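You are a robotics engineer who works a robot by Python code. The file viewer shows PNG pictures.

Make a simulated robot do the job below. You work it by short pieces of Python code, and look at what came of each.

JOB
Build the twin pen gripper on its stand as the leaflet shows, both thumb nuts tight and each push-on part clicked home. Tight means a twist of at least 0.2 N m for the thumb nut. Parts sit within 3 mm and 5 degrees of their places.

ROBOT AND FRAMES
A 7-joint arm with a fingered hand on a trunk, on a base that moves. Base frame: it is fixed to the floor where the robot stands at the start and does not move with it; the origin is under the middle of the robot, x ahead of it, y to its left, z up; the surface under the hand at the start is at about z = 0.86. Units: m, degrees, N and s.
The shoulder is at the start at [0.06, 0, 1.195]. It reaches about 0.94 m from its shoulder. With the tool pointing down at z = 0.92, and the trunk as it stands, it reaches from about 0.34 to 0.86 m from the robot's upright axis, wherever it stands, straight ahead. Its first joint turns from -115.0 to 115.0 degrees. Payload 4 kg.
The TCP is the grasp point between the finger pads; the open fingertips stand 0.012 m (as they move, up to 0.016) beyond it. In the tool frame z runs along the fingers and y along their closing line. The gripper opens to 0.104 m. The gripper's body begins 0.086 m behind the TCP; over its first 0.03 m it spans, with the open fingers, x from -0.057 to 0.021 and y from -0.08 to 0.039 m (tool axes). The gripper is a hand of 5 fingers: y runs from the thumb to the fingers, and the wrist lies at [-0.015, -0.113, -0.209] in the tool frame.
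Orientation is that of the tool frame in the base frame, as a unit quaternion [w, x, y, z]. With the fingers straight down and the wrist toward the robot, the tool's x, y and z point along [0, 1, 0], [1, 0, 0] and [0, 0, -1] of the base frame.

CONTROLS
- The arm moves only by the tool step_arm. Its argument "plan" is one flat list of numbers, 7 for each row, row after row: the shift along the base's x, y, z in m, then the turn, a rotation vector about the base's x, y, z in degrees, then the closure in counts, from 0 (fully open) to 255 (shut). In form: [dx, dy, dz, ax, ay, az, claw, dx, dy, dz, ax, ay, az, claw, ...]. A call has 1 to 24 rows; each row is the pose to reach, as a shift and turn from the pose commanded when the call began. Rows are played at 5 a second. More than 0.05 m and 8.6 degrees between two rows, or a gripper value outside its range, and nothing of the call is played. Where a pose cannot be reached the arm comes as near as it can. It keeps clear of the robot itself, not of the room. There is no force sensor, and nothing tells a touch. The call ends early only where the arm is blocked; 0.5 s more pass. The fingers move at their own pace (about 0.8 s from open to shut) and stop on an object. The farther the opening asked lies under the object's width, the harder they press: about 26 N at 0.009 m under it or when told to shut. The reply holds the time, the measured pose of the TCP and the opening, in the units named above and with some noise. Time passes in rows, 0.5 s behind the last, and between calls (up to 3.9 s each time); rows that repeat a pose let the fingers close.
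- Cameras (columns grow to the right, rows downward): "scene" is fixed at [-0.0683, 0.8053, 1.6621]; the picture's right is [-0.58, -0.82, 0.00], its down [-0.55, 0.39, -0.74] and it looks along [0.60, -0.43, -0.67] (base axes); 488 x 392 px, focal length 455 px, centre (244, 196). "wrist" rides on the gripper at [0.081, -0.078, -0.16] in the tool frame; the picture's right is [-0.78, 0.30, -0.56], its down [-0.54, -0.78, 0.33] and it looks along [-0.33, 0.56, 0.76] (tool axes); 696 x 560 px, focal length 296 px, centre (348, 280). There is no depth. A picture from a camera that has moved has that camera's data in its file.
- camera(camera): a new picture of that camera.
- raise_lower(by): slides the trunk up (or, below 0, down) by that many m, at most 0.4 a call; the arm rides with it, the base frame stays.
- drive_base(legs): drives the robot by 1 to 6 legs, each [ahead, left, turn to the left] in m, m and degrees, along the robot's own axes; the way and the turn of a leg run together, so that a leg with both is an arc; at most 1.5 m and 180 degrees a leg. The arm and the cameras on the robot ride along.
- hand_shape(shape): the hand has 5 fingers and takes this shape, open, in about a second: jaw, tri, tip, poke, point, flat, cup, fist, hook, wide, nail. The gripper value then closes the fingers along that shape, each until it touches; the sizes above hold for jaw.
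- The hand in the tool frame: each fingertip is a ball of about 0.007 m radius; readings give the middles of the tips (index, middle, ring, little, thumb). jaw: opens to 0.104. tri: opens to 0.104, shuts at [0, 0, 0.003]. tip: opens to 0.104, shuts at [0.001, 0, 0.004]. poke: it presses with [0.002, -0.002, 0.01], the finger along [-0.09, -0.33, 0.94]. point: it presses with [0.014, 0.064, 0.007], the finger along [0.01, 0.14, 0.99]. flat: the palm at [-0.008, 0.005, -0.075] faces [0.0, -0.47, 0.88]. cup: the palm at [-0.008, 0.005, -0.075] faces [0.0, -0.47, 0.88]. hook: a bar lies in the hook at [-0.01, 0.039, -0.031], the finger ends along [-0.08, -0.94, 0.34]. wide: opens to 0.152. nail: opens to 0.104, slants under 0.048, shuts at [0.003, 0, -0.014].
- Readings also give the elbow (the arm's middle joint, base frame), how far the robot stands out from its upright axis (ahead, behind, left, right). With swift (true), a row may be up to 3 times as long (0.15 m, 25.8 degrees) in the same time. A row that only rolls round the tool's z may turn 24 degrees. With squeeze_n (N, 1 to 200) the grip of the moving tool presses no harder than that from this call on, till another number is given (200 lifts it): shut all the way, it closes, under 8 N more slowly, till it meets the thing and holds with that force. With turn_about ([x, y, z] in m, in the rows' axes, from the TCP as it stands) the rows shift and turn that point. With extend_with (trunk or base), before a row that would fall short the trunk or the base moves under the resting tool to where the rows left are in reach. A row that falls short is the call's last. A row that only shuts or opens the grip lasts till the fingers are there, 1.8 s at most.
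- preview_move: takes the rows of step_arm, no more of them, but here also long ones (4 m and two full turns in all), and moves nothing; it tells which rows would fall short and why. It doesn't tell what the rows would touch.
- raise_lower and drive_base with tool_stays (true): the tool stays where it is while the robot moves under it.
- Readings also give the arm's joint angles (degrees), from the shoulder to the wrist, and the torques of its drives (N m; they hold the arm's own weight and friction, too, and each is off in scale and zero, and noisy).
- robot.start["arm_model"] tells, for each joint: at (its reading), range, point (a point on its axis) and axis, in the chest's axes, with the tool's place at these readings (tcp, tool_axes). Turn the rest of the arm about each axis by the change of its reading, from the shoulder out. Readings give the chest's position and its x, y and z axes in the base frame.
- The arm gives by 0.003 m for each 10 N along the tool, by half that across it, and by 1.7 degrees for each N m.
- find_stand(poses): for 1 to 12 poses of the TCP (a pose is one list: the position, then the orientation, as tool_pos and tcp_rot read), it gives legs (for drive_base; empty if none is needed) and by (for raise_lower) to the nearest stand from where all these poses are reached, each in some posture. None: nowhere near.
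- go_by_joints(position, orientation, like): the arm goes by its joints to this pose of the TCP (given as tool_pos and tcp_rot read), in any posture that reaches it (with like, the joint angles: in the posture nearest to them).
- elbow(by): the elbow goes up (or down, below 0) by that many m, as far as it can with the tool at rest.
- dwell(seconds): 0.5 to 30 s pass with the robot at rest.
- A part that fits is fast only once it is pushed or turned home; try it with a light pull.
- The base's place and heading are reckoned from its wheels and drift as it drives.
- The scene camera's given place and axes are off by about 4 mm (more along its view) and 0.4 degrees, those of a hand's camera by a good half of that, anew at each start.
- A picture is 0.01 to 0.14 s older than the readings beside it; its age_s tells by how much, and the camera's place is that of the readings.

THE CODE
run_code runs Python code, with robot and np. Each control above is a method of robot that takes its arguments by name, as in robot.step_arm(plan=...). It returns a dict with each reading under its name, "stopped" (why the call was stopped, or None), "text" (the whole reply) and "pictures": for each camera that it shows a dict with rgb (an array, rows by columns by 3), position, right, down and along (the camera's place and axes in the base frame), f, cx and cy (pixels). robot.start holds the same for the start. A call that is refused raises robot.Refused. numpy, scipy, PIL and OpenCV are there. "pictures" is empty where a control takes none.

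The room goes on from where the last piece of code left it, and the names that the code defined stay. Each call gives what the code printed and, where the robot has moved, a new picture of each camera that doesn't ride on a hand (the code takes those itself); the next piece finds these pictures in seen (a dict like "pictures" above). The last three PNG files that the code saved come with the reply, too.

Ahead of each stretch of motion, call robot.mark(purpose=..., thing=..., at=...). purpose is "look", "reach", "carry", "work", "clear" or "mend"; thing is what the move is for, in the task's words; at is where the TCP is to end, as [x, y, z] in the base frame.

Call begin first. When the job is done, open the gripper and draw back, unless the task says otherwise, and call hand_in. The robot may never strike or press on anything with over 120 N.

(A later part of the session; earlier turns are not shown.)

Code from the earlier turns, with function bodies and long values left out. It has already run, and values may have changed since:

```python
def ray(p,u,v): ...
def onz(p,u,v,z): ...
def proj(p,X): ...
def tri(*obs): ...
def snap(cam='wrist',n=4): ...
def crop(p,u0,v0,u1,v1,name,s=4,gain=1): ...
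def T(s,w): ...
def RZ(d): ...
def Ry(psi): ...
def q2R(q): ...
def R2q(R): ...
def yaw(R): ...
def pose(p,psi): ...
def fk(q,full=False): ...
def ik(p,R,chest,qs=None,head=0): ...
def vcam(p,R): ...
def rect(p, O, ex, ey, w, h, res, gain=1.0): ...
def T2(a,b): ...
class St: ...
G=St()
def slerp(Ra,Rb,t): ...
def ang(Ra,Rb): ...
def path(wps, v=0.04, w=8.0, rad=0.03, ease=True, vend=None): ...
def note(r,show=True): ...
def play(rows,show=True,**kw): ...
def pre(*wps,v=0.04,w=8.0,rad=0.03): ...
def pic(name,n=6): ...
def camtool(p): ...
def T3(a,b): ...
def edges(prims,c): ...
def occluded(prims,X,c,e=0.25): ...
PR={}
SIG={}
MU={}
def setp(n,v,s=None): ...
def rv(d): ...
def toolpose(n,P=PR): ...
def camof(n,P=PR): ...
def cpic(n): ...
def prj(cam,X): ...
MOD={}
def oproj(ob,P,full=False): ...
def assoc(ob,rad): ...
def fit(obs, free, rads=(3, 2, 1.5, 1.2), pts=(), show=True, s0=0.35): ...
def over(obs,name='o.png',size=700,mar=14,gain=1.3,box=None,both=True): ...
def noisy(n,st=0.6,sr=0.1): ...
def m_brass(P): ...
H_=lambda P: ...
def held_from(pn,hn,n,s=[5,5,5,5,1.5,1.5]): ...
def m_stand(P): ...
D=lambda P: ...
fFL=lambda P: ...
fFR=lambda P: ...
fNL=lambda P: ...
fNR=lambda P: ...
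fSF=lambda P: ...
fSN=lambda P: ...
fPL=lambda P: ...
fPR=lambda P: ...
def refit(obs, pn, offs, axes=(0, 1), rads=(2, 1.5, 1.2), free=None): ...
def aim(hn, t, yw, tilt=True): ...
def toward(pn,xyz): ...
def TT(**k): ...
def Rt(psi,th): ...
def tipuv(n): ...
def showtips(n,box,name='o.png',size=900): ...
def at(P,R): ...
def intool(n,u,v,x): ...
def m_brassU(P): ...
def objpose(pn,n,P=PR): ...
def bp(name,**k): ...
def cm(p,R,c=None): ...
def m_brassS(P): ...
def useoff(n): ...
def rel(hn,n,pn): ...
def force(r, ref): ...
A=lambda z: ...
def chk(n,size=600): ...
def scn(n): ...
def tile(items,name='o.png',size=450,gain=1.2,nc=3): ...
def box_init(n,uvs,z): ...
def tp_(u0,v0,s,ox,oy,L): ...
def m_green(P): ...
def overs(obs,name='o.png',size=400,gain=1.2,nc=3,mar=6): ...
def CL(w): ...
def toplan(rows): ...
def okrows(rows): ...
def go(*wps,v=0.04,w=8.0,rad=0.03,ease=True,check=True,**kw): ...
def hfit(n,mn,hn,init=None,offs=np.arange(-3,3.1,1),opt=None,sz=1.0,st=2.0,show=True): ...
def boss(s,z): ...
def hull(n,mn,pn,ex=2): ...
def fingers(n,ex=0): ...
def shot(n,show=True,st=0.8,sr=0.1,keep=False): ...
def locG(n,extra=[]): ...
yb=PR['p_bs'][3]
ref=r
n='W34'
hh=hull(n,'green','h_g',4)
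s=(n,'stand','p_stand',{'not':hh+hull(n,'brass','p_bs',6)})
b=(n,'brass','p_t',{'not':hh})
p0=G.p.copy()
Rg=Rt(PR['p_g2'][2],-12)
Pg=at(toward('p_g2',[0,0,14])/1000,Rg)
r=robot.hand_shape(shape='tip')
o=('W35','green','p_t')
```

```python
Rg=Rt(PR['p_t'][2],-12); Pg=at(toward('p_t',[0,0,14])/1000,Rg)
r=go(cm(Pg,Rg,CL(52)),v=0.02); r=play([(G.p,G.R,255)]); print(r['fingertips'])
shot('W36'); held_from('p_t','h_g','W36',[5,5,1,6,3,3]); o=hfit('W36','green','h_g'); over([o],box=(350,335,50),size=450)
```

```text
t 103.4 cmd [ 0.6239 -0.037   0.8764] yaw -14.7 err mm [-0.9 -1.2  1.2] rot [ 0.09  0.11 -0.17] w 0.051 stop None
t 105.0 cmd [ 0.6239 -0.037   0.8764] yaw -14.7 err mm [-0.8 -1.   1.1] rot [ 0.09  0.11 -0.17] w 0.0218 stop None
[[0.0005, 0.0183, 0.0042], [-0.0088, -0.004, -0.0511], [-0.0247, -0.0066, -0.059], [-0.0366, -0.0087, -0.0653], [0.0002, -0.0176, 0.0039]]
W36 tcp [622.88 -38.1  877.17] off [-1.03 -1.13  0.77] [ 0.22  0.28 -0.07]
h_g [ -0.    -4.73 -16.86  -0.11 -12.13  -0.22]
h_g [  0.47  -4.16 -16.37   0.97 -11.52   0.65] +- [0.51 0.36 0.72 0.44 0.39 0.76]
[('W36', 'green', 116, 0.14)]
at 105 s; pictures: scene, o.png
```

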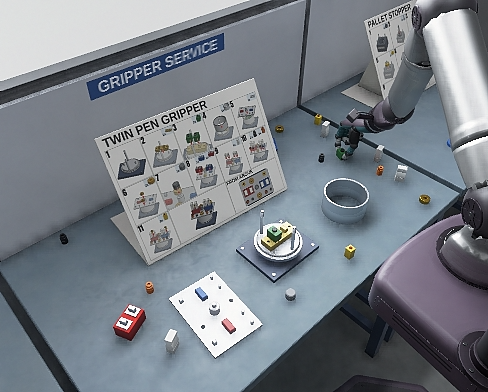

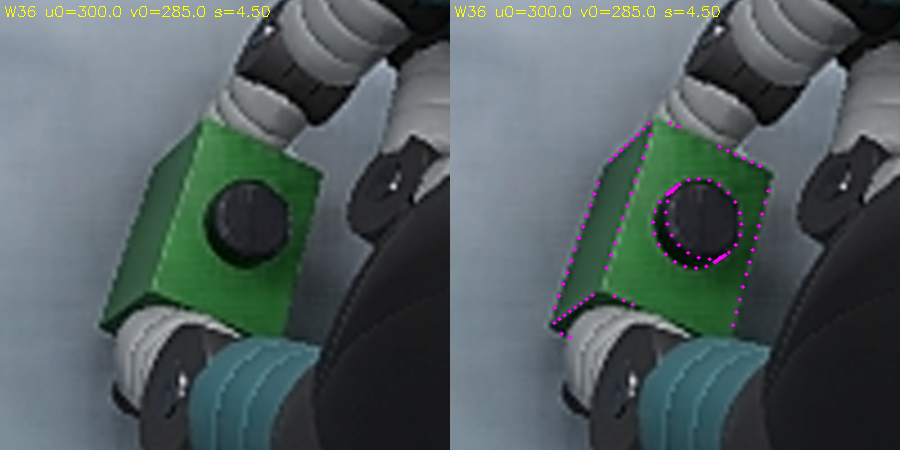

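```python
G.off=np.array([-1.3,-0.3,0.5])/1000
p,R=aim('h_g',boss(-1,12),yb-90); print(p,yaw(R))
robot.mark(purpose='carry',thing='green valve',at=[float(p[0]),float(p[1]),0.932])
r=go(([0.62,-0.035,0.95],),([0.48,0.27,1.005],R),cm([p[0],p[1]-0.002,0.99],R),cm(p,R),v=0.04); ref=r; print(r['joint angles'])
setp('p_gA',[*boss(1,0),yb+90],[1,1,1,2])
shot('W37',keep=True)
def locG(n):
    hh=hull(n,'green','h_g',4); ha=hull(n,'green','p_gA',3)
    s=(n,'stand','p_stand',{'not':hh+ha+hull(n,'brass','p_bs',4)}); b=(n,'brass','p_bs',{'not':hh+ha})
    fit([s],['e_'+n],rads=(3,2,1.5,1.2),show=False); MU['h_g']=PR['h_g'].copy(); o=hfit(n,'green','h_g',offs=np.arange(-2,2.1,1),opt={'not':ha}); return [s,b,o]
o=locG('W37'); ga=('W37','green','p_gA'); SIG['p_bs'][2]=0.3; MU['p_bs']=PR['p_bs'].copy(); fit([o[1],ga],['p_bs','p_gA'],rads=(2,1.5,1.2)); rel('p_bs',None,'p_stand'); rel('p_gA',None,'p_bs'); rel('h_g','W37','p_bs'); over(o+[ga],box=(310,350,100),size=650)
```

```text
[0.454  0.3166 0.9429] 6.604773487224229
t 109.2 cmd [0.4553 0.3169 0.9424] yaw 6.7 err mm [-0.2 -1.3  1.3] rot [-0.01  0.17 -0.03] w 0.0208 stop None
[-23.1, 33.8, -13.2, 137.1, -22.3, -31.6, 34.8]
W37 tcp [455.   317.35 941.55] off [-0.3   0.42 -0.85] [-0.02  0.28 -0.03]
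h_g [  0.3   -4.28 -16.23  -0.5  -11.93   1.2 ] +- [0.5  0.36 0.71 0.47 0.45 0.81]
[('W37', 'green', 111, 0.16)]
p_bs [452.28 332.28 897.81  97.41] +- [0.12 0.1  0.29 0.21]
p_gA [450.48 347.42 914.39 187.02] +- [0.25 0.08 0.59 0.46]
[('W37', 'brass', 110, 0.17), ('W37', 'green', 137, 0.21)]
in p_stand [-0.54  0.16  0.52] yaw 90.1 tilt [0. 0.]
in p_bs [15.25 -0.17 16.58] yaw 89.6 tilt [0. 0.]
in p_bs [-16.95  -1.22  28.14] yaw -91.1 tilt [0.6 0.6]
at 109 s; pictures: scene, o.png
```

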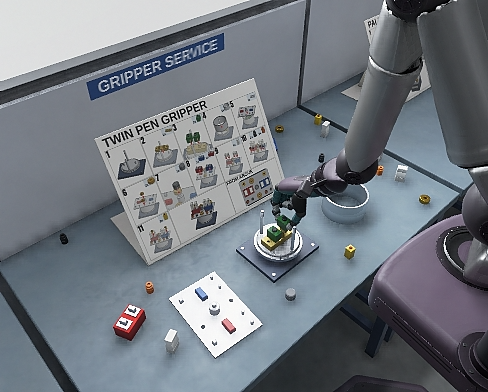

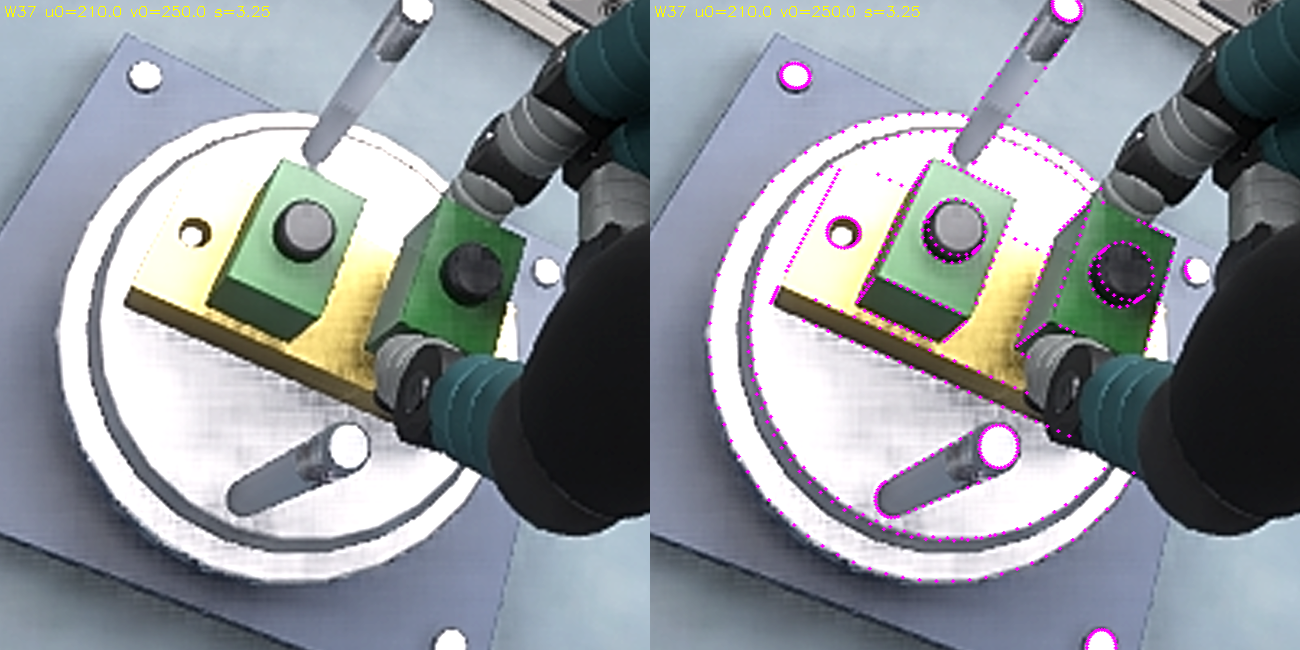

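```python
useoff('W37')
A=lambda z:cm(*aim('h_g',boss(-1,z)+RZ(yb)@[-0.3,0,0],PR['p_bs'][3]-90))[:2]+(255,)
r=play([A(z) for z in(11.5,10.5,9,7.5,6,4.5)]); print(force(r,ref))
shot('W38',keep=True); o=locG('W38'); z=rel('h_g','W38','p_bs')[2]-PR['d_brass'][2]
if z<7.5:
    robot.mark(purpose='work',thing='green valve',at=[0.454,0.3166,0.931])
    r=play([A(z) for z in(2,0,-2,-4,-6)]); print(force(r,ref))
    shot('W39',keep=True); SIG['h_g'][2]=2; o=locG('W39'); rel('h_g','W39','p_bs')
over(o,box=(320,340,60),size=450)
```

```text
off [-0.21 -0.35  0.3 ] [-0.03  0.26 -0.02]
t 110.6 cmd [0.4538 0.3172 0.935 ] yaw 7.8 err mm [-1.3 -1.8  5. ] rot [ 0.19 -0.14 -0.22] w 0.021 stop None
[-1.  -1.3 11.8]
W38 tcp [450.94 315.93 939.39] off [-2.9  -1.27  4.37] [ 0.12 -0.07 -0.11]
h_g [  0.7   -4.42 -15.86  -0.3  -12.04  -0.21] +- [0.6  0.38 0.74 0.48 0.46 0.94]
[('W38', 'green', 111, 0.16)]
in p_bs [-16.67   1.19  24.82] yaw -90.1 tilt [-1.7 -0.1]
at 111 s; pictures: scene, o.png
```

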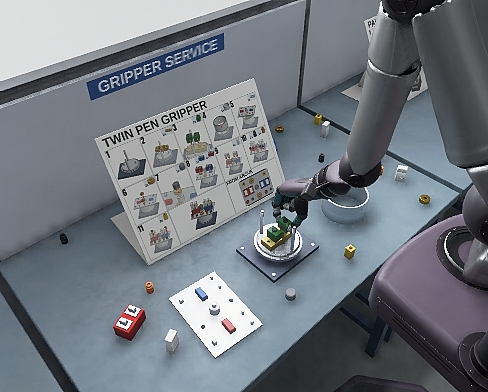

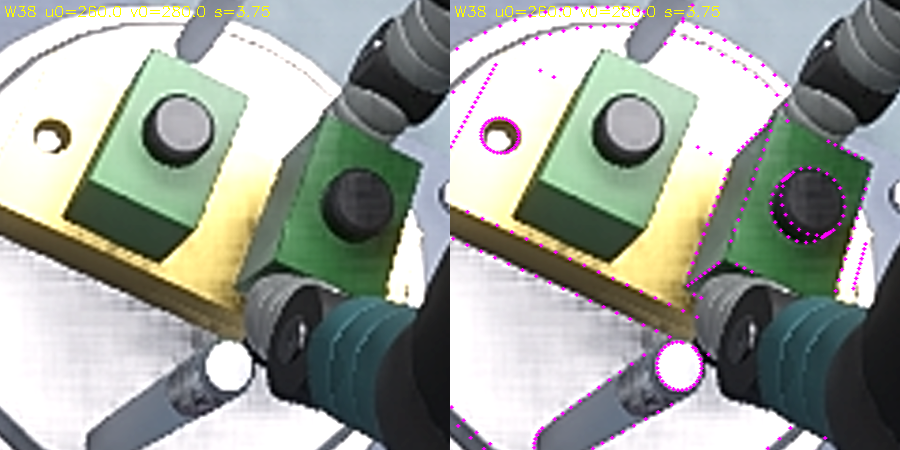

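```python
p0=G.p.copy(); d=RZ(yb)@np.array([0.0004,-0.0013,0])
r=play([(p0+[0,0,0.003],G.R,255),(p0+d*0.6+[0,0,0.003],G.R,255),(p0+d+[0,0,0.0025],G.R,255),(p0+d+[0,0,0.001],G.R,255)]); print(force(r,ref))
shot('W39',keep=True); o=locG('W39'); z=rel('h_g','W39','p_bs')[2]-PR['d_brass'][2]
```

```text
t 111.7 cmd [0.4551 0.3178 0.936 ] yaw 7.8 err mm [-1.4 -1.7  3.8] rot [-0.06 -0.08 -0.21] w 0.0208 stop None
[-3.  -0.8 10.8]
W39 tcp [453.14 315.77 938.32] off [-1.94 -1.99  2.3 ] [ 0.11  0.17 -0.05]
h_g [  0.66  -4.48 -15.74   0.43 -12.03  -0.42] +- [0.59 0.38 0.73 0.49 0.46 0.91]
[('W39', 'green', 111, 0.17)]
in p_bs [-16.67   0.46  25.03] yaw -89.3 tilt [-1.8 -0.1]
at 112 s; pictures: scene
```

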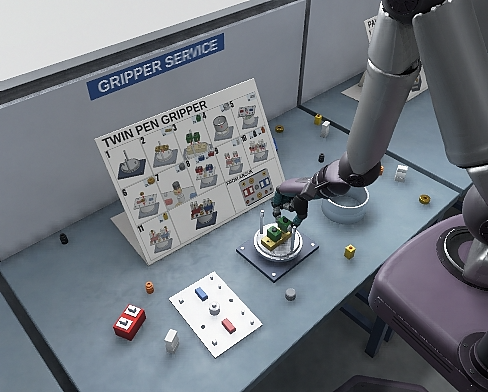

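```python
p0=G.p.copy(); d=RZ(yb)@np.array([0.0004,0.0,0])
r=play([(p0+[0,0,0.003],G.R,255),(p0+d+[0,0,0.0045],G.R,255)]); print(force(r,ref))
shot('W40',keep=True); o=locG('W40'); z=rel('h_g','W40','p_bs'); ga=('W40','green','p_gA'); fit([o[1],ga],['p_bs','p_gA'],rads=(2,1.5,1.2)); rel('p_gA',None,'p_bs'); rel('h_g','W40','p_bs'); over(o+[ga],box=(305,335,65),size=650,gain=0.95)
```

```text
t 112.7 cmd [0.455  0.3182 0.9405] yaw 7.8 err mm [-0.6 -1.9  0.6] rot [ 0.08  0.26 -0.18] w 0.0207 stop None
[-0.5 -0.6  0.4]
W40 tcp [453.2  316.85 940.31] off [-1.82 -1.32 -0.21] [-0.05  0.25 -0.08]
h_g [  0.27  -4.58 -15.77   1.09 -12.15   0.57] +- [0.54 0.37 0.71 0.49 0.46 0.83]
[('W40', 'green', 111, 0.14)]
in p_bs [-16.88  -0.43  26.46] yaw -88.6 tilt [-0.6  0.2]
p_bs [452.21 332.23 897.81  97.34] +- [0.13 0.11 0.29 0.23]
p_gA [450.44 347.46 914.3  187.05] +- [0.26 0.07 0.59 0.44]
[('W40', 'brass', 114, 0.21), ('W40', 'green', 140, 0.23)]
in p_bs [15.33 -0.19 16.49] yaw 89.7 tilt [0. 0.]
in p_bs [-16.85  -0.52  26.45] yaw -88.5 tilt [-0.6  0.2]
at 113 s; pictures: scene, o.png
```

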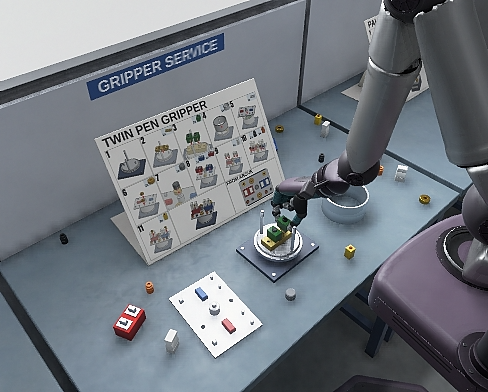

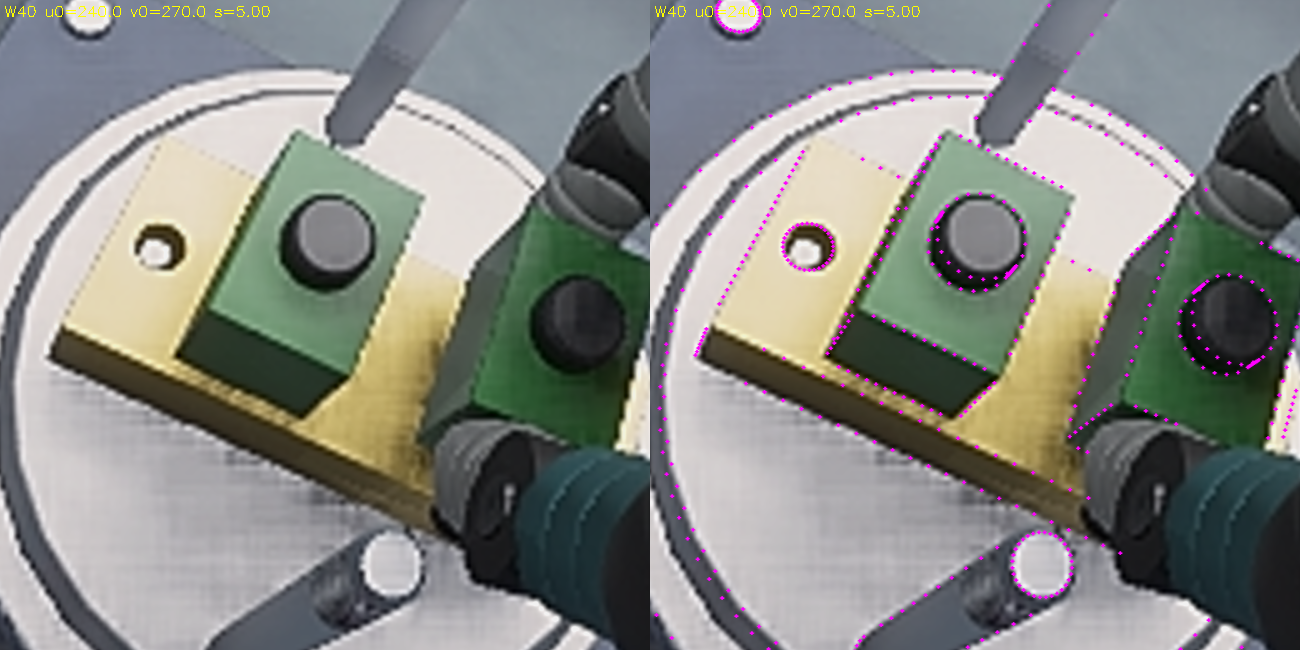

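```python
useoff('W40')
A=lambda z,dx=0,dy=0:cm(*aim('h_g',boss(-1,z)+RZ(yb)@[dx,dy,0],PR['p_bs'][3]-90))[:2]+(255,)
r=play([A(10.4,0,-0.2),A(9.6,0,-0.2),A(8.6,0,-0.2),A(7.6,0,-0.2),A(6.6,0,-0.2)]); print(force(r,ref))
shot('W41',keep=True); o=locG('W41'); z=rel('h_g','W41','p_bs')[2]-PR['d_brass'][2]
```

```text
off [-0.9  -1.46  0.12] [ 0.02  0.28 -0.13]
t 114.0 cmd [0.4548 0.319  0.9369] yaw 6.3 err mm [-0.3 -2.7  1. ] rot [ 0.29 -0.02 -0.38] w 0.0201 stop None
[ 1.9 -0.1  4.5]
W41 tcp [454.76 317.59 938.14] off [-0.05 -1.36  1.21] [ 0.18  0.05 -0.23]
h_g [ -0.43  -5.37 -15.62   4.17 -12.91  -0.17] +- [0.55 0.38 0.74 0.52 0.47 0.93]
[('W41', 'green', 108, 0.2)]
in p_bs [-16.21  -0.17  24.66] yaw -87.1 tilt [-1.   0.6]
at 114 s; pictures: scene
```

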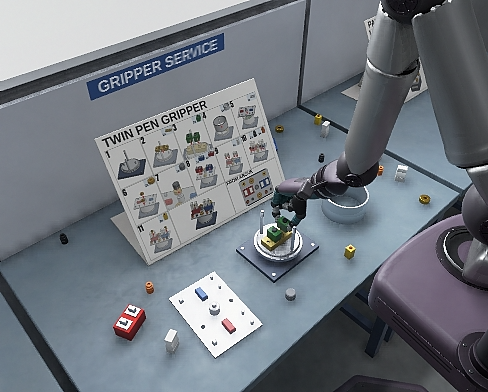

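```python
for l in G.log[-7:]: print(l['r']['time_s'],l['r']['width'],l['r']['fingertips'][0],l['r']['fingertips'][4])
tile([(n,objpose('h_g',n)[0]+[0,0,12],30) for n in('W37','W40','W41')],size=480,gain=1.3)
over([o[2]],name='o2.png',size=480,gain=1.3)
```

```text
103.4 0.051 [0.0003, 0.0321, 0.0037] [0.0005, -0.0336, 0.003]
105.0 0.0218 [0.0005, 0.0183, 0.0042] [0.0002, -0.0176, 0.0039]
109.2 0.0208 [0.0005, 0.0183, 0.0042] [0.0002, -0.0176, 0.0039]
110.6 0.021 [0.0005, 0.0183, 0.0042] [0.0002, -0.0176, 0.0039]
111.7 0.0208 [0.0, 0.0172, 0.0044] [0.0002, -0.0176, 0.0039]
112.7 0.0207 [0.0001, 0.0179, 0.0039] [-0.001, -0.0185, 0.0029]
114.0 0.0201 [-0.0003, 0.017, 0.003] [-0.0023, -0.0162, 0.0026]
at 114 s; pictures: o.png, o2.png
```

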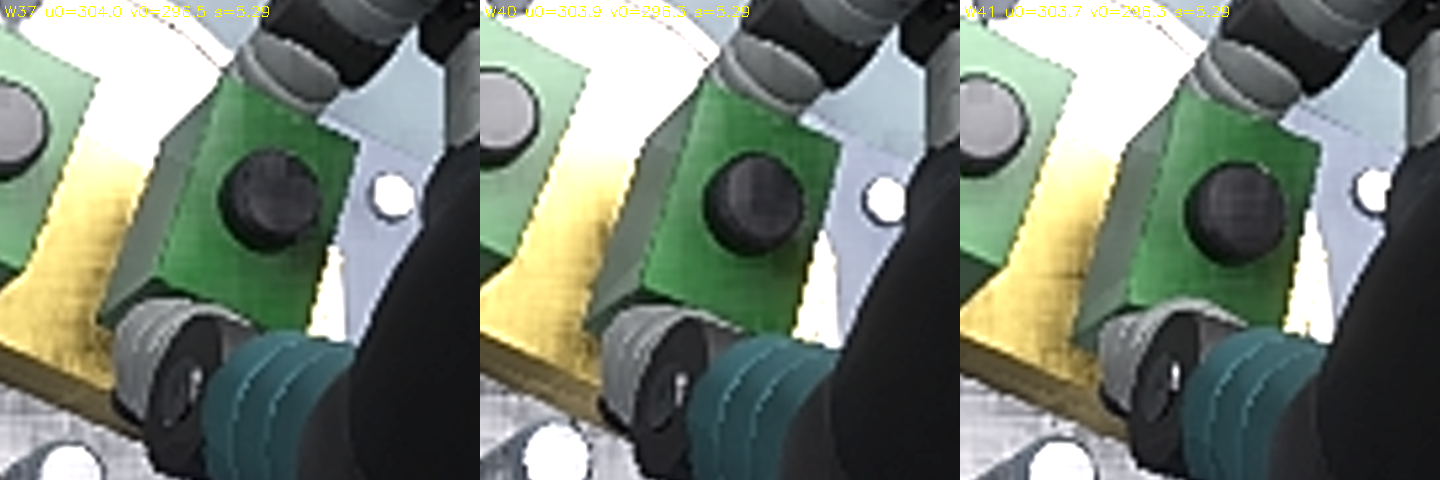

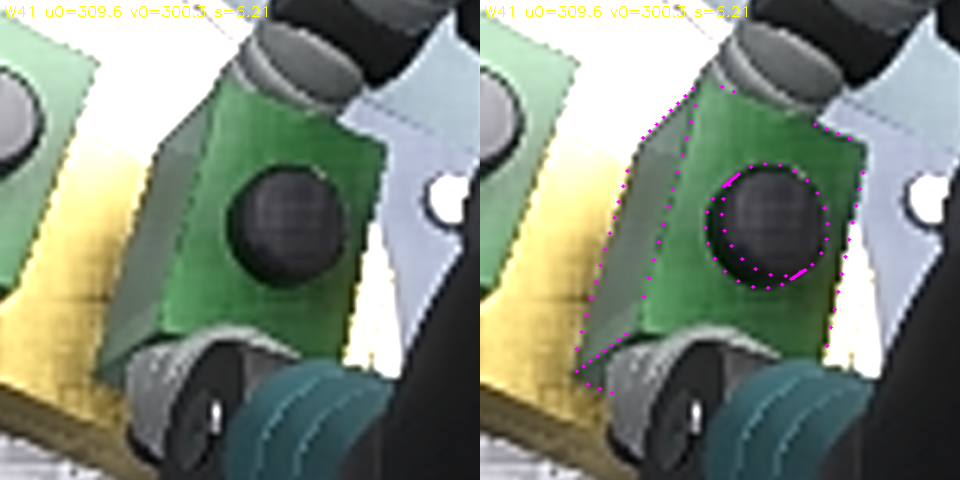

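```python
A=lambda z,dx=0,dy=0,dyaw=0:cm(*aim('h_g',boss(-1,z)+RZ(yb)@[dx,dy,0],PR['p_bs'][3]-90+dyaw))[:2]+(255,)
useoff('W41'); G.off[2]=0.0001; G.offR=rv([0.02,0.2,-0.17])
r=play([A(8.2,0,0,1.5),A(7.6,0,0,0),A(6.6,0,0,0)],squeeze_n=14); print(force(r,ref),r['fingertips'][0],r['fingertips'][4])
shot('W42',keep=True); o=locG('W42'); z=rel('h_g','W42','p_bs')[2]-PR['d_brass'][2]; over(o,box=(320,335,50),size=450)
```

```text
off [-0.36 -0.86  1.96] [ 0.24  0.01 -0.24]
t 115.2 cmd [0.455 0.319 0.937] yaw 3.4 err mm [-0.  -3.2  0.7] rot [ 0.04 -0.05 -0.43] w 0.0212 stop None
[ 3.1 -0.7  4.9] [0.0003, 0.0171, 0.0042] [0.0003, -0.017, 0.0014]
W42 tcp [454.89 318.4  938.35] off [-0.11 -0.58  1.36] [-0.07  0.08 -0.24]
h_g [ -0.73  -4.98 -15.84   0.49 -15.12  -0.35] +- [0.61 0.38 0.74 0.51 0.42 1.09]
[('W42', 'green', 109, 0.18)]
in p_bs [-16.15   0.04  24.28] yaw -93.8 tilt [-0.2  2.3]
at 115 s; pictures: scene, o.png
```

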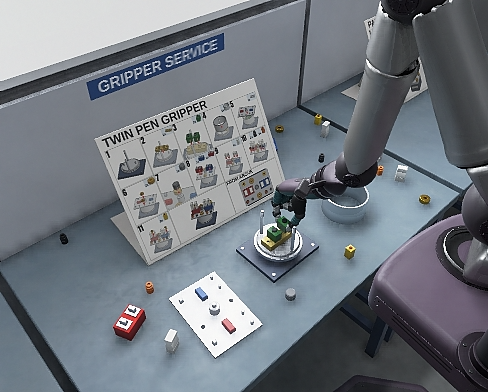

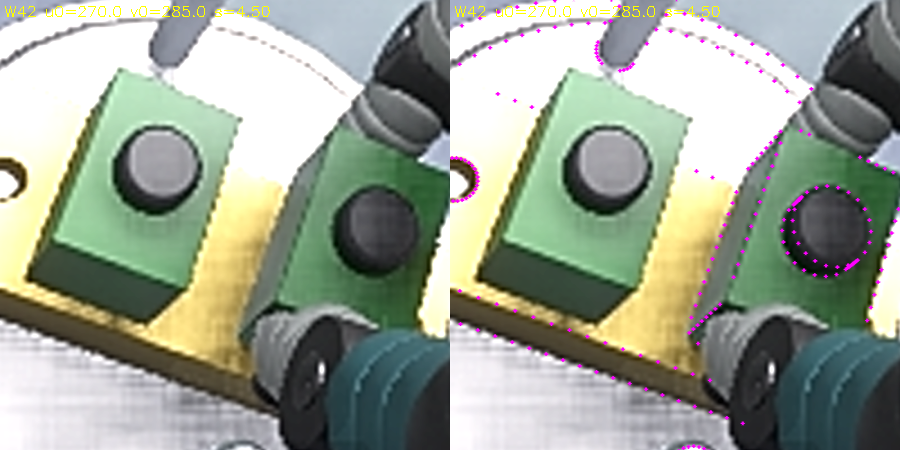

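```python
useoff('W42'); G.off[2]=0.0001; G.off[:2]+=[-0.0002,0]
r=play([A(7,-0.2,0,-1.5),A(6.6,-0.2,0,0),A(5.5,-0.2,0,0),A(4.5,-0.2,0,0)]); print(force(r,ref),r['fingertips'][0],r['fingertips'][4])
shot('W43',keep=True); o=locG('W43'); z=rel('h_g','W43','p_bs')[2]-PR['d_brass'][2]; over(o,box=(320,335,50),size=450)
```

```text
off [-0.11 -1.41  1.65] [ 0.    0.03 -0.28]
t 116.5 cmd [0.4553 0.3183 0.935 ] yaw 7.2 err mm [ 0.2 -0.9  2.3] rot [ 0.04 -0.04 -0.59] w 0.0217 stop None
[ 3.2 -1.2  4.8] [0.0003, 0.0171, 0.0042] [0.0003, -0.017, 0.0014]
W43 tcp [455.18 316.7  937.08] off [-0.16 -1.65  2.03] [ 0.07  0.05 -0.52]
h_g [ -0.2   -5.39 -15.97   0.15 -16.14  -0.05] +- [0.58 0.37 0.73 0.48 0.42 1.02]
[('W43', 'green', 108, 0.2)]
in p_bs [-16.19  -0.37  22.62] yaw -90.5 tilt [0.3 0.9]
at 117 s; pictures: scene, o.png
```

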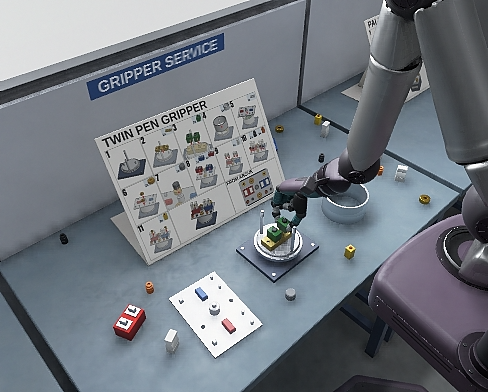

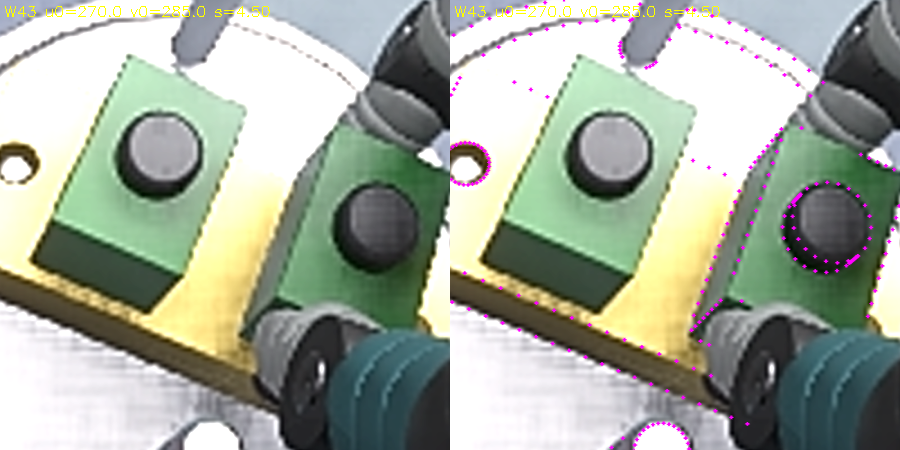

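```python
robot.mark(purpose='work',thing='green valve',at=[0.4545,0.3167,0.931])
p0=G.p+[-0.0005,0,0]
r=play([(p0+[0,0,-z/1000],G.R,255) for z in(2,4.5,7,9.5,11.5)],squeeze_n=20); print(force(r,ref),r['fingertips'][0],r['fingertips'][4])
shot('W44',keep=True); o=locG('W44'); z=rel('h_g','W44','p_bs')[2]-PR['d_brass'][2]; over(o,box=(310,335,55),size=450)
```

```text
t 117.8 cmd [0.4548 0.3183 0.9235] yaw 7.2 err mm [-0.8 -2.   6. ] rot [-0.02 -0.16 -0.36] w 0.0218 stop None
[ 2.9 -2.2 11.8] [0.0002, 0.0174, 0.0026] [0.0005, -0.0151, 0.0025]
W44 tcp [454.33 317.01 927.34] off [-0.51 -1.34  3.79] [-0.08 -0.01 -0.19]
h_g [  0.15  -4.8  -15.65  -0.52 -15.31   0.21] +- [0.59 0.37 0.73 0.51 0.41 1.11]
[('W44', 'green', 106, 0.17)]
in p_bs [-16.43  -0.96  14.13] yaw -90.9 tilt [0.4 0.2]
at 118 s; pictures: scene, o.png
```

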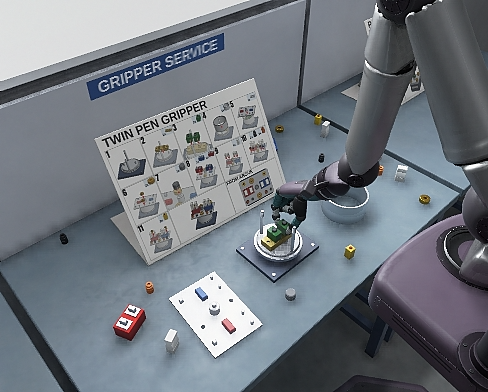

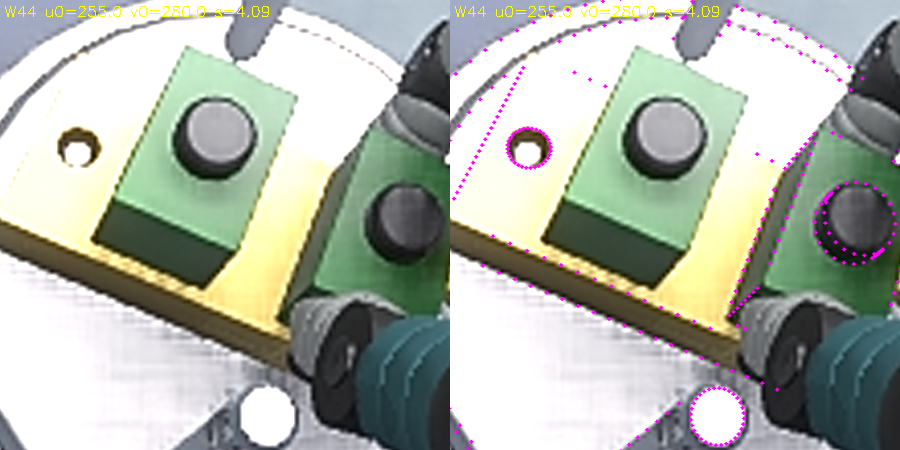

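```python
p0=G.p.copy()
r=play([(p0+[0,0,z/1000],G.R,255) for z in(-2,2.5,5.5,7.5)]); print(force(r,ref),r['fingertips'][0],r['fingertips'][4])
n='W45'; shot(n,keep=True); o=locG(n); rel('h_g',n,'p_bs')
setp('p_t',[*PR['p_gA'],0,0],[0.5,0.5,4,1,3,3]); ga=(n,'green','p_t'); refit([ga],'p_t',np.arange(0,3.1,0.5),axes=(2,)); rel('p_t',n,'p_bs'); rel('h_g',n,'p_t'); over([ga,o[2]],box=(310,335,55),size=450)
```

```text
t 119.0 cmd [0.4548 0.3183 0.931 ] yaw 7.2 err mm [ 0.3 -1.8  1.1] rot [-0.19 -0.18 -0.28] w 0.0216 stop None
[ 6.5 -0.  -4.1] [-0.0004, 0.018, 0.003] [0.0002, -0.0158, 0.0024]
W45 tcp [454.64 317.49 931.8 ] off [-0.19 -0.86  0.75] [-0.2   0.05 -0.14]
h_g [ -0.22  -4.98 -15.78  -0.36 -15.67  -0.35] +- [0.54 0.36 0.72 0.5  0.4  0.99]
[('W45', 'green', 107, 0.17)]
in p_bs [-15.87  -0.03  16.87] yaw -90.8 tilt [0.  0.7]
p_t [450.04 348.68 915.03 187.45   0.25  -0.8 ] +- [0.25 0.11 0.61 0.33 0.35 0.41]
[('W45', 'green', 142, 0.14)]
in p_bs [16.59  0.05 17.22] yaw 90.1 tilt [-0.8 -0.1]
in p_t [-0.01 32.46 -0.27] yaw 179.1 tilt [ 0.9 -0.8]
at 119 s; pictures: scene, o.png
```

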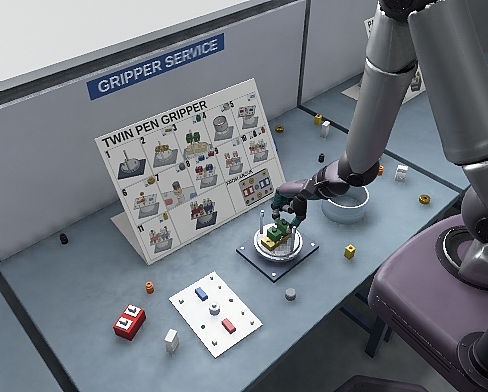

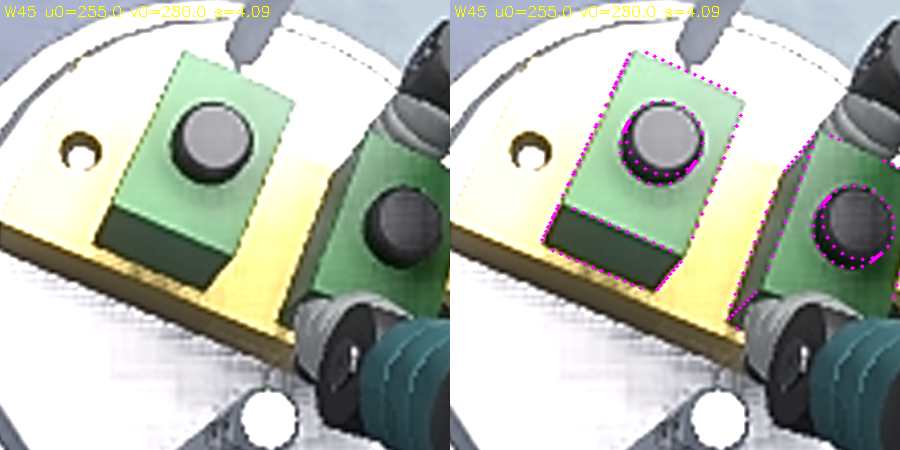

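```python
for n in ['W40','W43','W44','W45']:
    setp('p_t',[*PR['p_gA'],0,0],[0.5,0.5,3,1,.1,.1]); ga=(n,'green','p_t'); refit_=fit([ga],['p_t'],rads=(2,1.5,1.2),show=False)
    setp('h_t',[0,-4.8,-15.7,0,-15 if n!='W40' else -12,0],[5,5,0.05,5,3,3]); fit([(n,'green','h_t')],['h_t'],rads=(2,1.5,1.2),show=False)
    print(n,'e',PR['e_'+n].round(2),'tcp z',toolpose(n)[0].round(1),'reading',G.pics[n]['r']['tool_pos']); rel('p_t',n,'p_bs'); rel('h_t',n,'p_bs')
X=toward('p_bs',[-3,14,18])
tile([(n,X,22) for n in('W43','W44','W45')],size=480,gain=1.0)
```

```text
W40 e [ 0.92 -0.14  0.33  0.07  0.03 -0.05] tcp z [454.1 316.7 940.6] reading [0.4544, 0.3163, 0.9411]
in p_bs [15.36 -0.13 16.65] yaw 89.7 tilt [ 0. -0.]
in p_bs [-16.83  -0.46  26.53] yaw -88.6 tilt [-0.6  0.2]
W43 e [-0.36  0.55  0.17  0.06 -0.03  0.01] tcp z [454.8 317.3 937.3] reading [0.4555, 0.3174, 0.9373]
in p_bs [15.8  -0.08 16.57] yaw 89.2 tilt [ 0. -0.]
in p_bs [-16.14  -0.18  22.91] yaw -90.6 tilt [0.4 0.9]
W44 e [ 0.78 -0.4   0.96  0.07 -0.07 -0.07] tcp z [455.1 316.6 928.3] reading [0.454, 0.3163, 0.9295]
in p_bs [15.82 -0.15 16.39] yaw 89.2 tilt [ 0. -0.]
in p_bs [-16.43  -1.02  14.08] yaw -90.9 tilt [0.3 0.2]
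W45 e [-0.15 -0.21 -0.59  0.02 -0.06 -0.05] tcp z [454.5 317.3 931.2] reading [0.4551, 0.3165, 0.9321]
in p_bs [16.45  0.11 16.73] yaw 89.7 tilt [-0.  0.]
in p_bs [-15.85   0.01  16.96] yaw -90.7 tilt [-0.   0.7]
at 119 s; pictures: o.png
```

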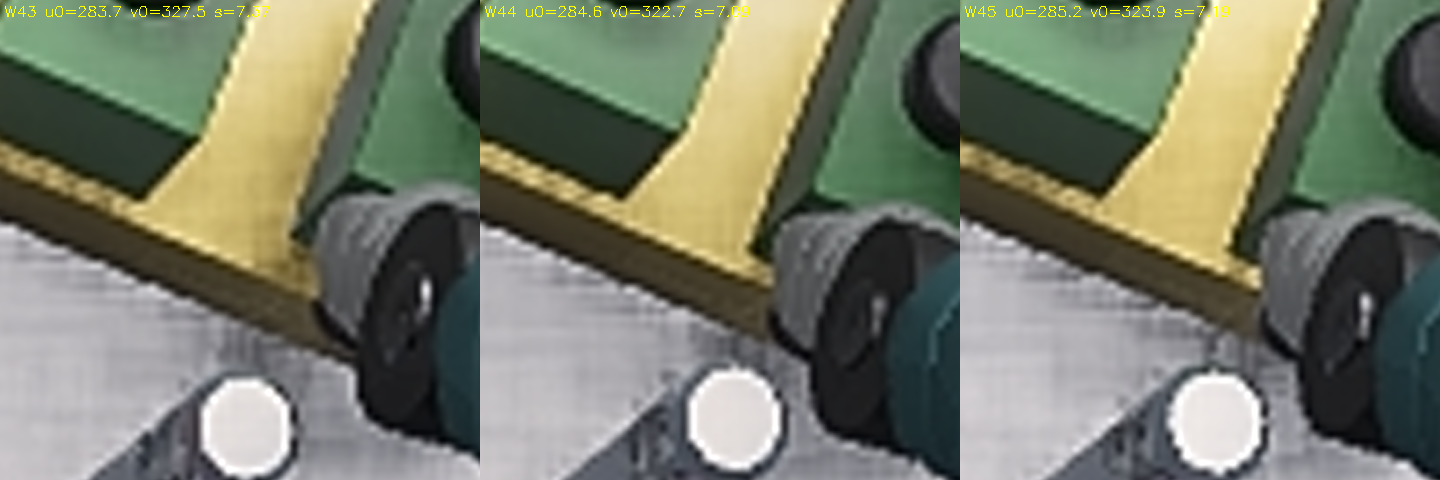

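```python
p0=G.p+[-0.0005,0,0]
r=play([(p0+[0,0,z/1000],G.R,255) for z in(-3,-5.5,-2.5)]+[(p0+[0,0,-0.0025],G.R,CL(36))])
shot('W46')
setp('d_ring',[52,48.5,55],[3,3,5])
def m_ring(P):
    ro,ri,H=P['d_ring']; return [('cyl',0,0,0,H,ro,dict(n=3,hollow=True)),('circ',0,0,H,ri,dict(n=3))]
MOD['ring']=m_ring
X=TT(W0=(500,761),W1=(723,932)); print(X)
setp('p_ring',[X[0],X[1],0],[8,8,1e-3]); PR['d_ring'][2]=X[2]-PR['tab'][0]
fingers('W1'); orr=[('W0','ring','p_ring'),('W1','ring','p_ring'),('S0','ring','p_ring'),('W27','ring','p_ring'),('W6','ring','p_ring'),('W2','ring','p_ring')]
fingers('W2');fingers('W6')
```

```text
t 121.0 cmd [0.4543 0.3183 0.9285] yaw 7.2 err mm [-2.2 -1.7  1.7] rot [-0.21  0.12 -0.08] w 0.0359 stop None
W46 tcp [451.54 316.49 928.02] off [-2.79 -1.86 -0.53] [-0.19  0.18  0.04]
[458.9129 113.4828 918.3422]
Traceback (most recent call last):
  File "code65", line 11, in <module>
    fingers('W1'); orr=[('W0','ring','p_ring'),('W1','ring','p_ring'),('S0','ring','p_ring'),('W27','ring','p_ring'),('W6','ring','p_ring'),('W2','ring','p_ring')]
    ~~~~~~~^^^^^^
  File "code47", line 14, in fingers
    p=G.pics[n];t,R=toolpose(n);cam=camof(n);F=np.array(p['r']['fingertips'])*1000;m=np.zeros(p['rgb'].shape[:2],np.uint8)
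                                                        ~^^^^^
KeyError: 'r'
at 121 s; pictures: scene
```

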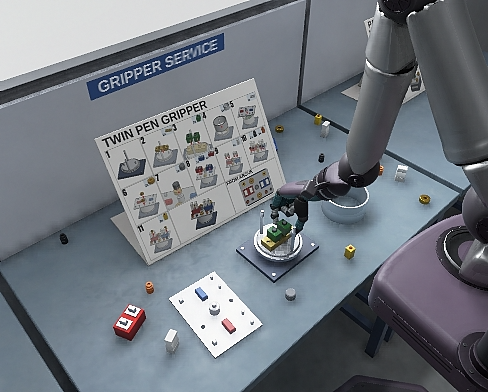

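```python
G.pics['W1']['r']=robot.start; G.pics['W0']['r']=robot.start
for n in('W0','W1','W2','W6'): fingers(n)
orr=[(n,'ring','p_ring') for n in('W0','W1','S0','W27','W6','W28')]
fit(orr,['p_ring','d_ring'],rads=(5,4,3,2,1.5,1.2)); overs(orr,size=430)
```

```text
p_ring [461.99 111.41   0.  ] +- [0.04 0.04 0.  ]
d_ring [52.57 52.54 55.15] +- [0.04 0.04 0.05]
[('W0', 'ring', 223, 0.59), ('W1', 'ring', 163, 0.39), ('S0', 'ring', 255, 0.41), ('W27', 'ring', 230, 0.39), ('W6', 'ring', 236, 0.41), ('W28', 'ring', 213, 0.19)]
at 121 s; pictures: o.png
```

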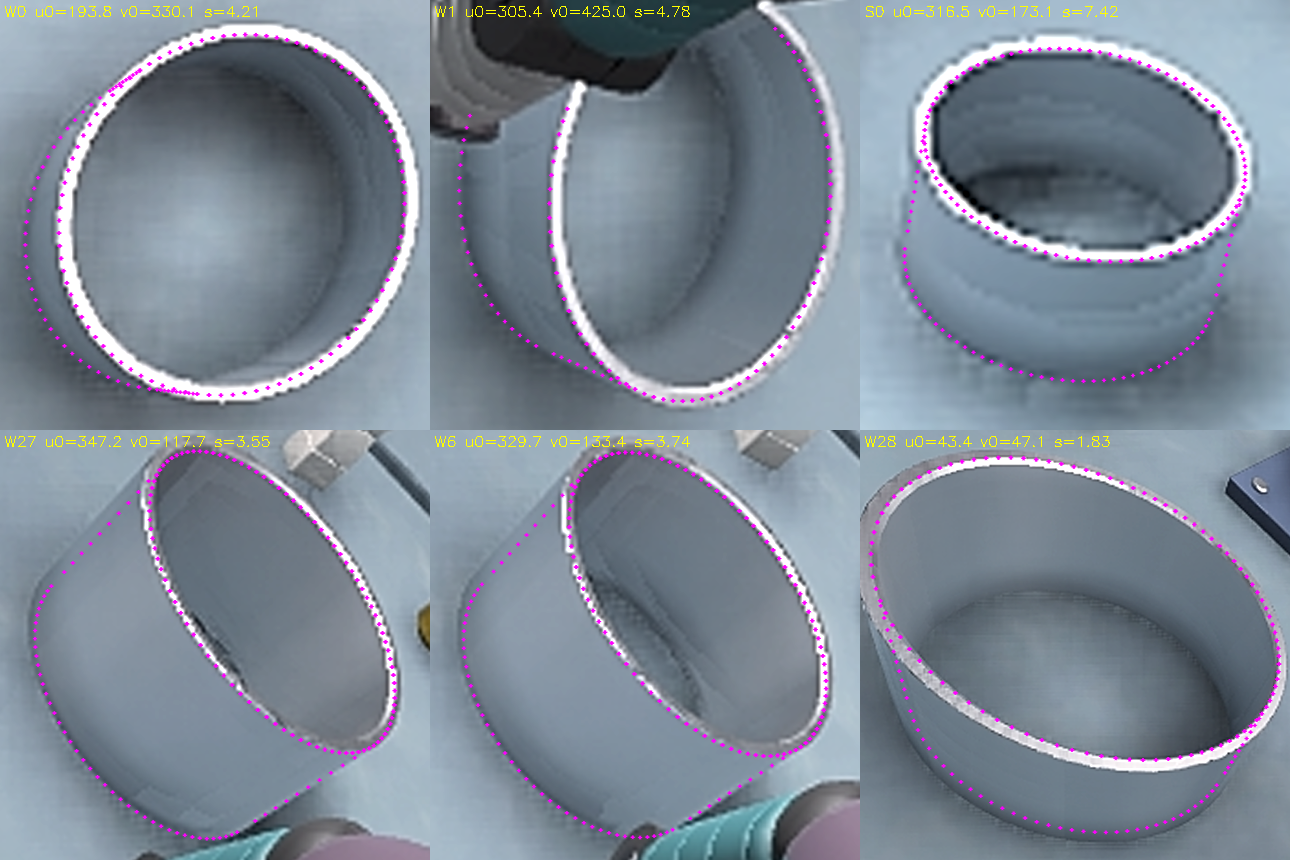

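```python
setp('d_ring',[56,52,55.5],[1,1,3])
fit(orr,['p_ring','d_ring','e_W28'],rads=(2,1.5,1.2)); overs(orr[3:],size=400)
print(PR['d_stand'])
over([('W46','stand','p_stand')],name='o2.png',box=(245,385,60),size=600,gain=0.9)
```

```text
p_ring [463.53 109.91   0.  ] +- [0.05 0.09 0.  ]
d_ring [54.8  51.51 55.47] +- [0.05 0.05 0.08]
e_W28 [ 0.05  0.34 -1.92  0.02 -0.09 -0.01] +- [0.11 0.28 0.27 0.07 0.07 0.1 ]
[('W0', 'ring', 242, 0.19), ('W1', 'ring', 162, 0.36), ('S0', 'ring', 253, 0.34), ('W27', 'ring', 247, 0.32), ('W6', 'ring', 245, 0.29), ('W28', 'ring', 239, 0.27)]
[51.0779 64.0991 25.3008 70.7047  3.7309 38.7918 42.3779 15.9164  0.0309 11.2768  2.6701 47.6456 55.4919  6.119  34.0827  3.7761]
at 121 s; pictures: o.png, o2.png
```

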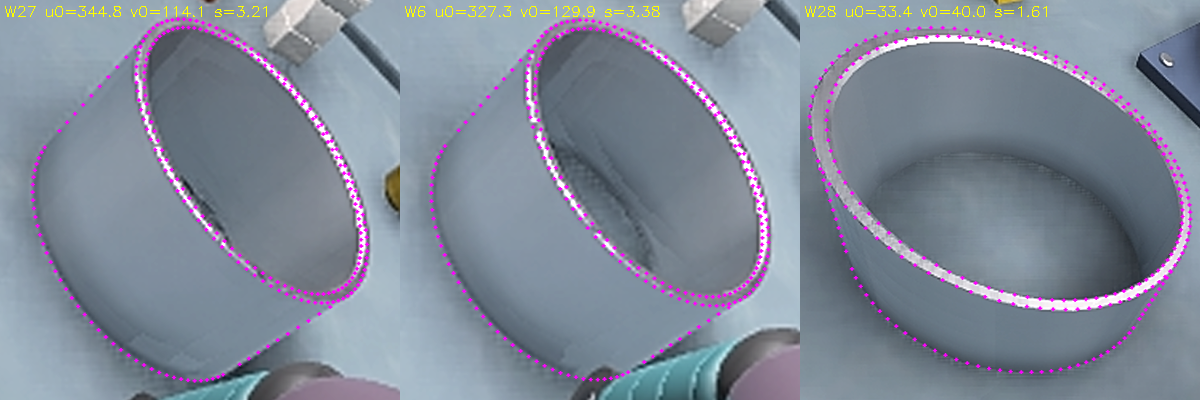

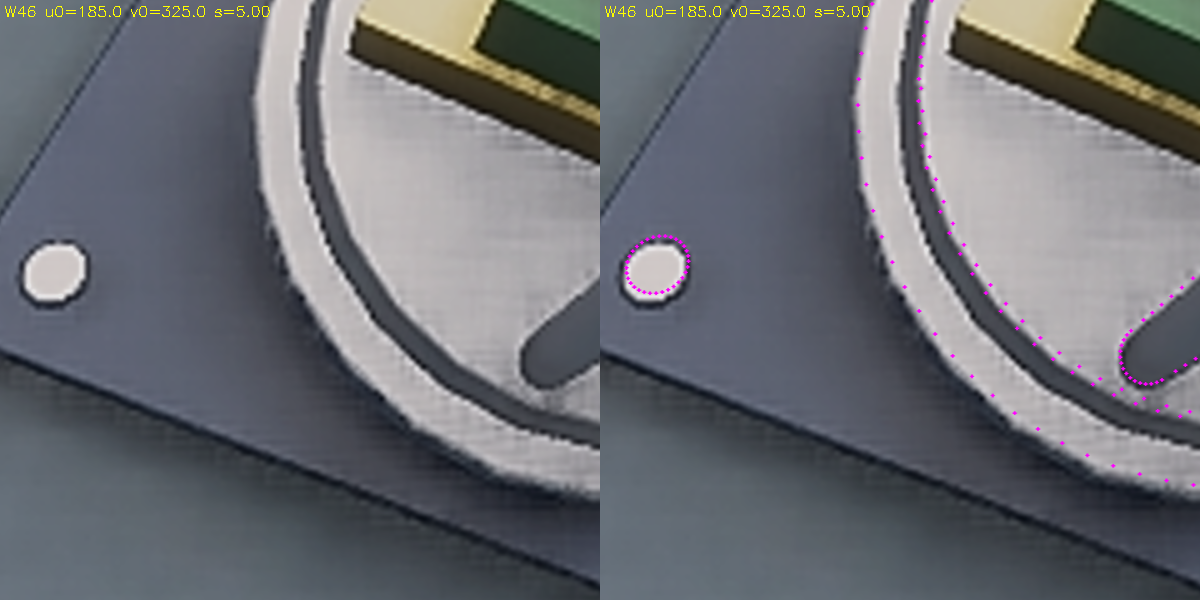

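```python
G.off=np.array([-1.3,-1.5,0.5])/1000; G.offR=rv([0,0.15,-0.2])
Pr=toward('p_ring',[0,0,0])/1000
robot.mark(purpose='reach',thing='ring housing',at=[float(Pr[0]),float(Pr[1]),0.912])
r=go(([G.p[0],G.p[1]-0.002,0.995],),([0.462,0.16,0.985],-28,CL(80)),cm([Pr[0]+0.001,Pr[1]+0.002,0.95],-35,0),v=0.045,squeeze_n=200)
r=robot.hand_shape(shape='wide'); G.claw=0; note(r); print(r['fingertips'])
shot('W47'); setp('p_t',PR['p_ring'],[5,5,1e-3]); o=('W47','ring','p_t'); refit([o],'p_t',np.arange(-3,3.1,1)); over([o],box=(340,340,130),size=600,gain=1.1)
```

```text
t 123.4 cmd [0.4658 0.1134 0.9495] yaw -34.8 err mm [-1.8 -1.7  2.9] rot [ 0.16 -0.15 -0.17] w 0.0938 stop None
t 124.4 cmd [0.4658 0.1134 0.9495] yaw -34.8 err mm [-3.  -0.9  2.1] rot [ 0.16 -0.15 -0.17] w 0.1498 stop None
[[0.0062, 0.0819, -0.0136], [-0.012, 0.0762, -0.0101], [-0.0277, 0.0739, -0.0122], [-0.046, 0.0684, -0.0281], [0.0014, -0.0832, -0.0138]]
W47 tcp [462.48 111.79 951.16] off [-3.35 -1.62  1.66] [ 0.06 -0.09 -0.16]
p_t [463.26 109.72   0.  ] +- [0.07 0.06 0.  ]
[('W47', 'ring', 190, 0.31)]
at 124 s; pictures: scene, o.png
```

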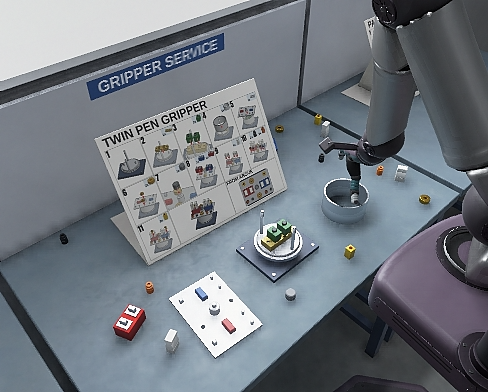

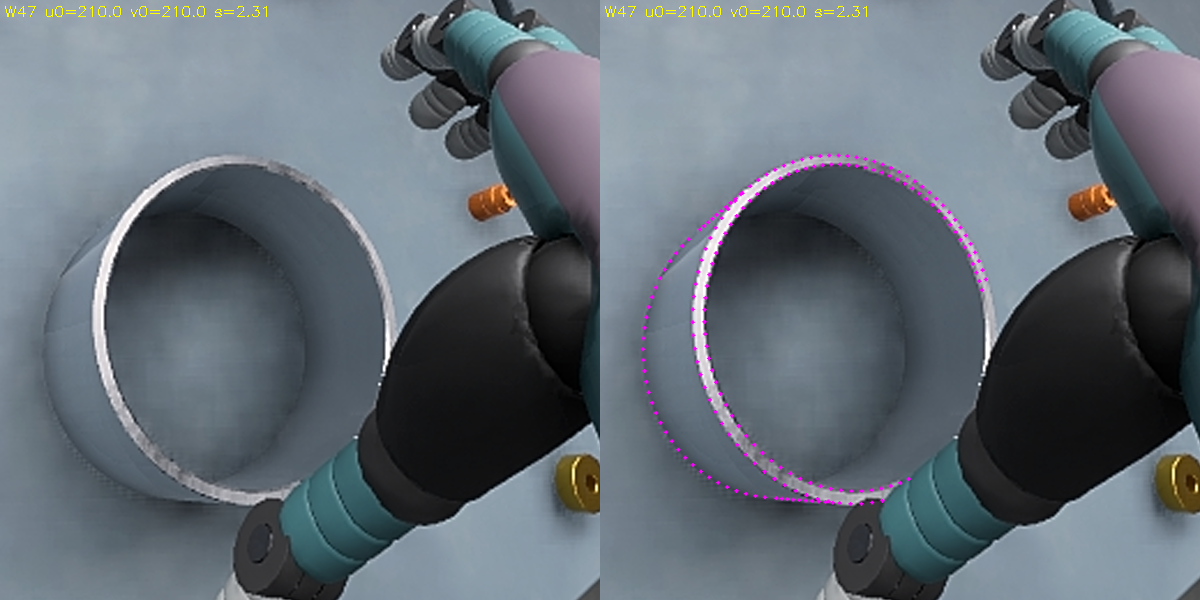

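```python
Pr=toward('p_t',[0,0,PR['d_ring'][2]])/1000+Ry(-35)@[0.002,0,0]; print(Pr)
r=go(cm(Pr+[0,0,0.001],-35,44),v=0.02); print(r['fingertips'])
shot('W48'); crop(G.pics['W48'],210,190,500,480,'w1.png',2.6,1.1)
```

```text
[0.4644 0.1114 0.9152]
t 125.6 cmd [0.4678 0.112  0.9143] yaw -34.8 err mm [-2.5 -2.   0.4] rot [ 0.04  0.24 -0.14] w 0.1262 stop None
[[0.0069, 0.0692, -0.0022], [-0.0119, 0.0698, -0.0034], [-0.0274, 0.0713, -0.0069], [-0.0426, 0.0666, -0.0268], [-0.0005, -0.0719, -0.0056]]
W48 tcp [464.81 110.84 915.48] off [-3.03 -1.19  1.2 ] [ 0.04  0.34 -0.19]
at 126 s; pictures: scene, w1.png
```

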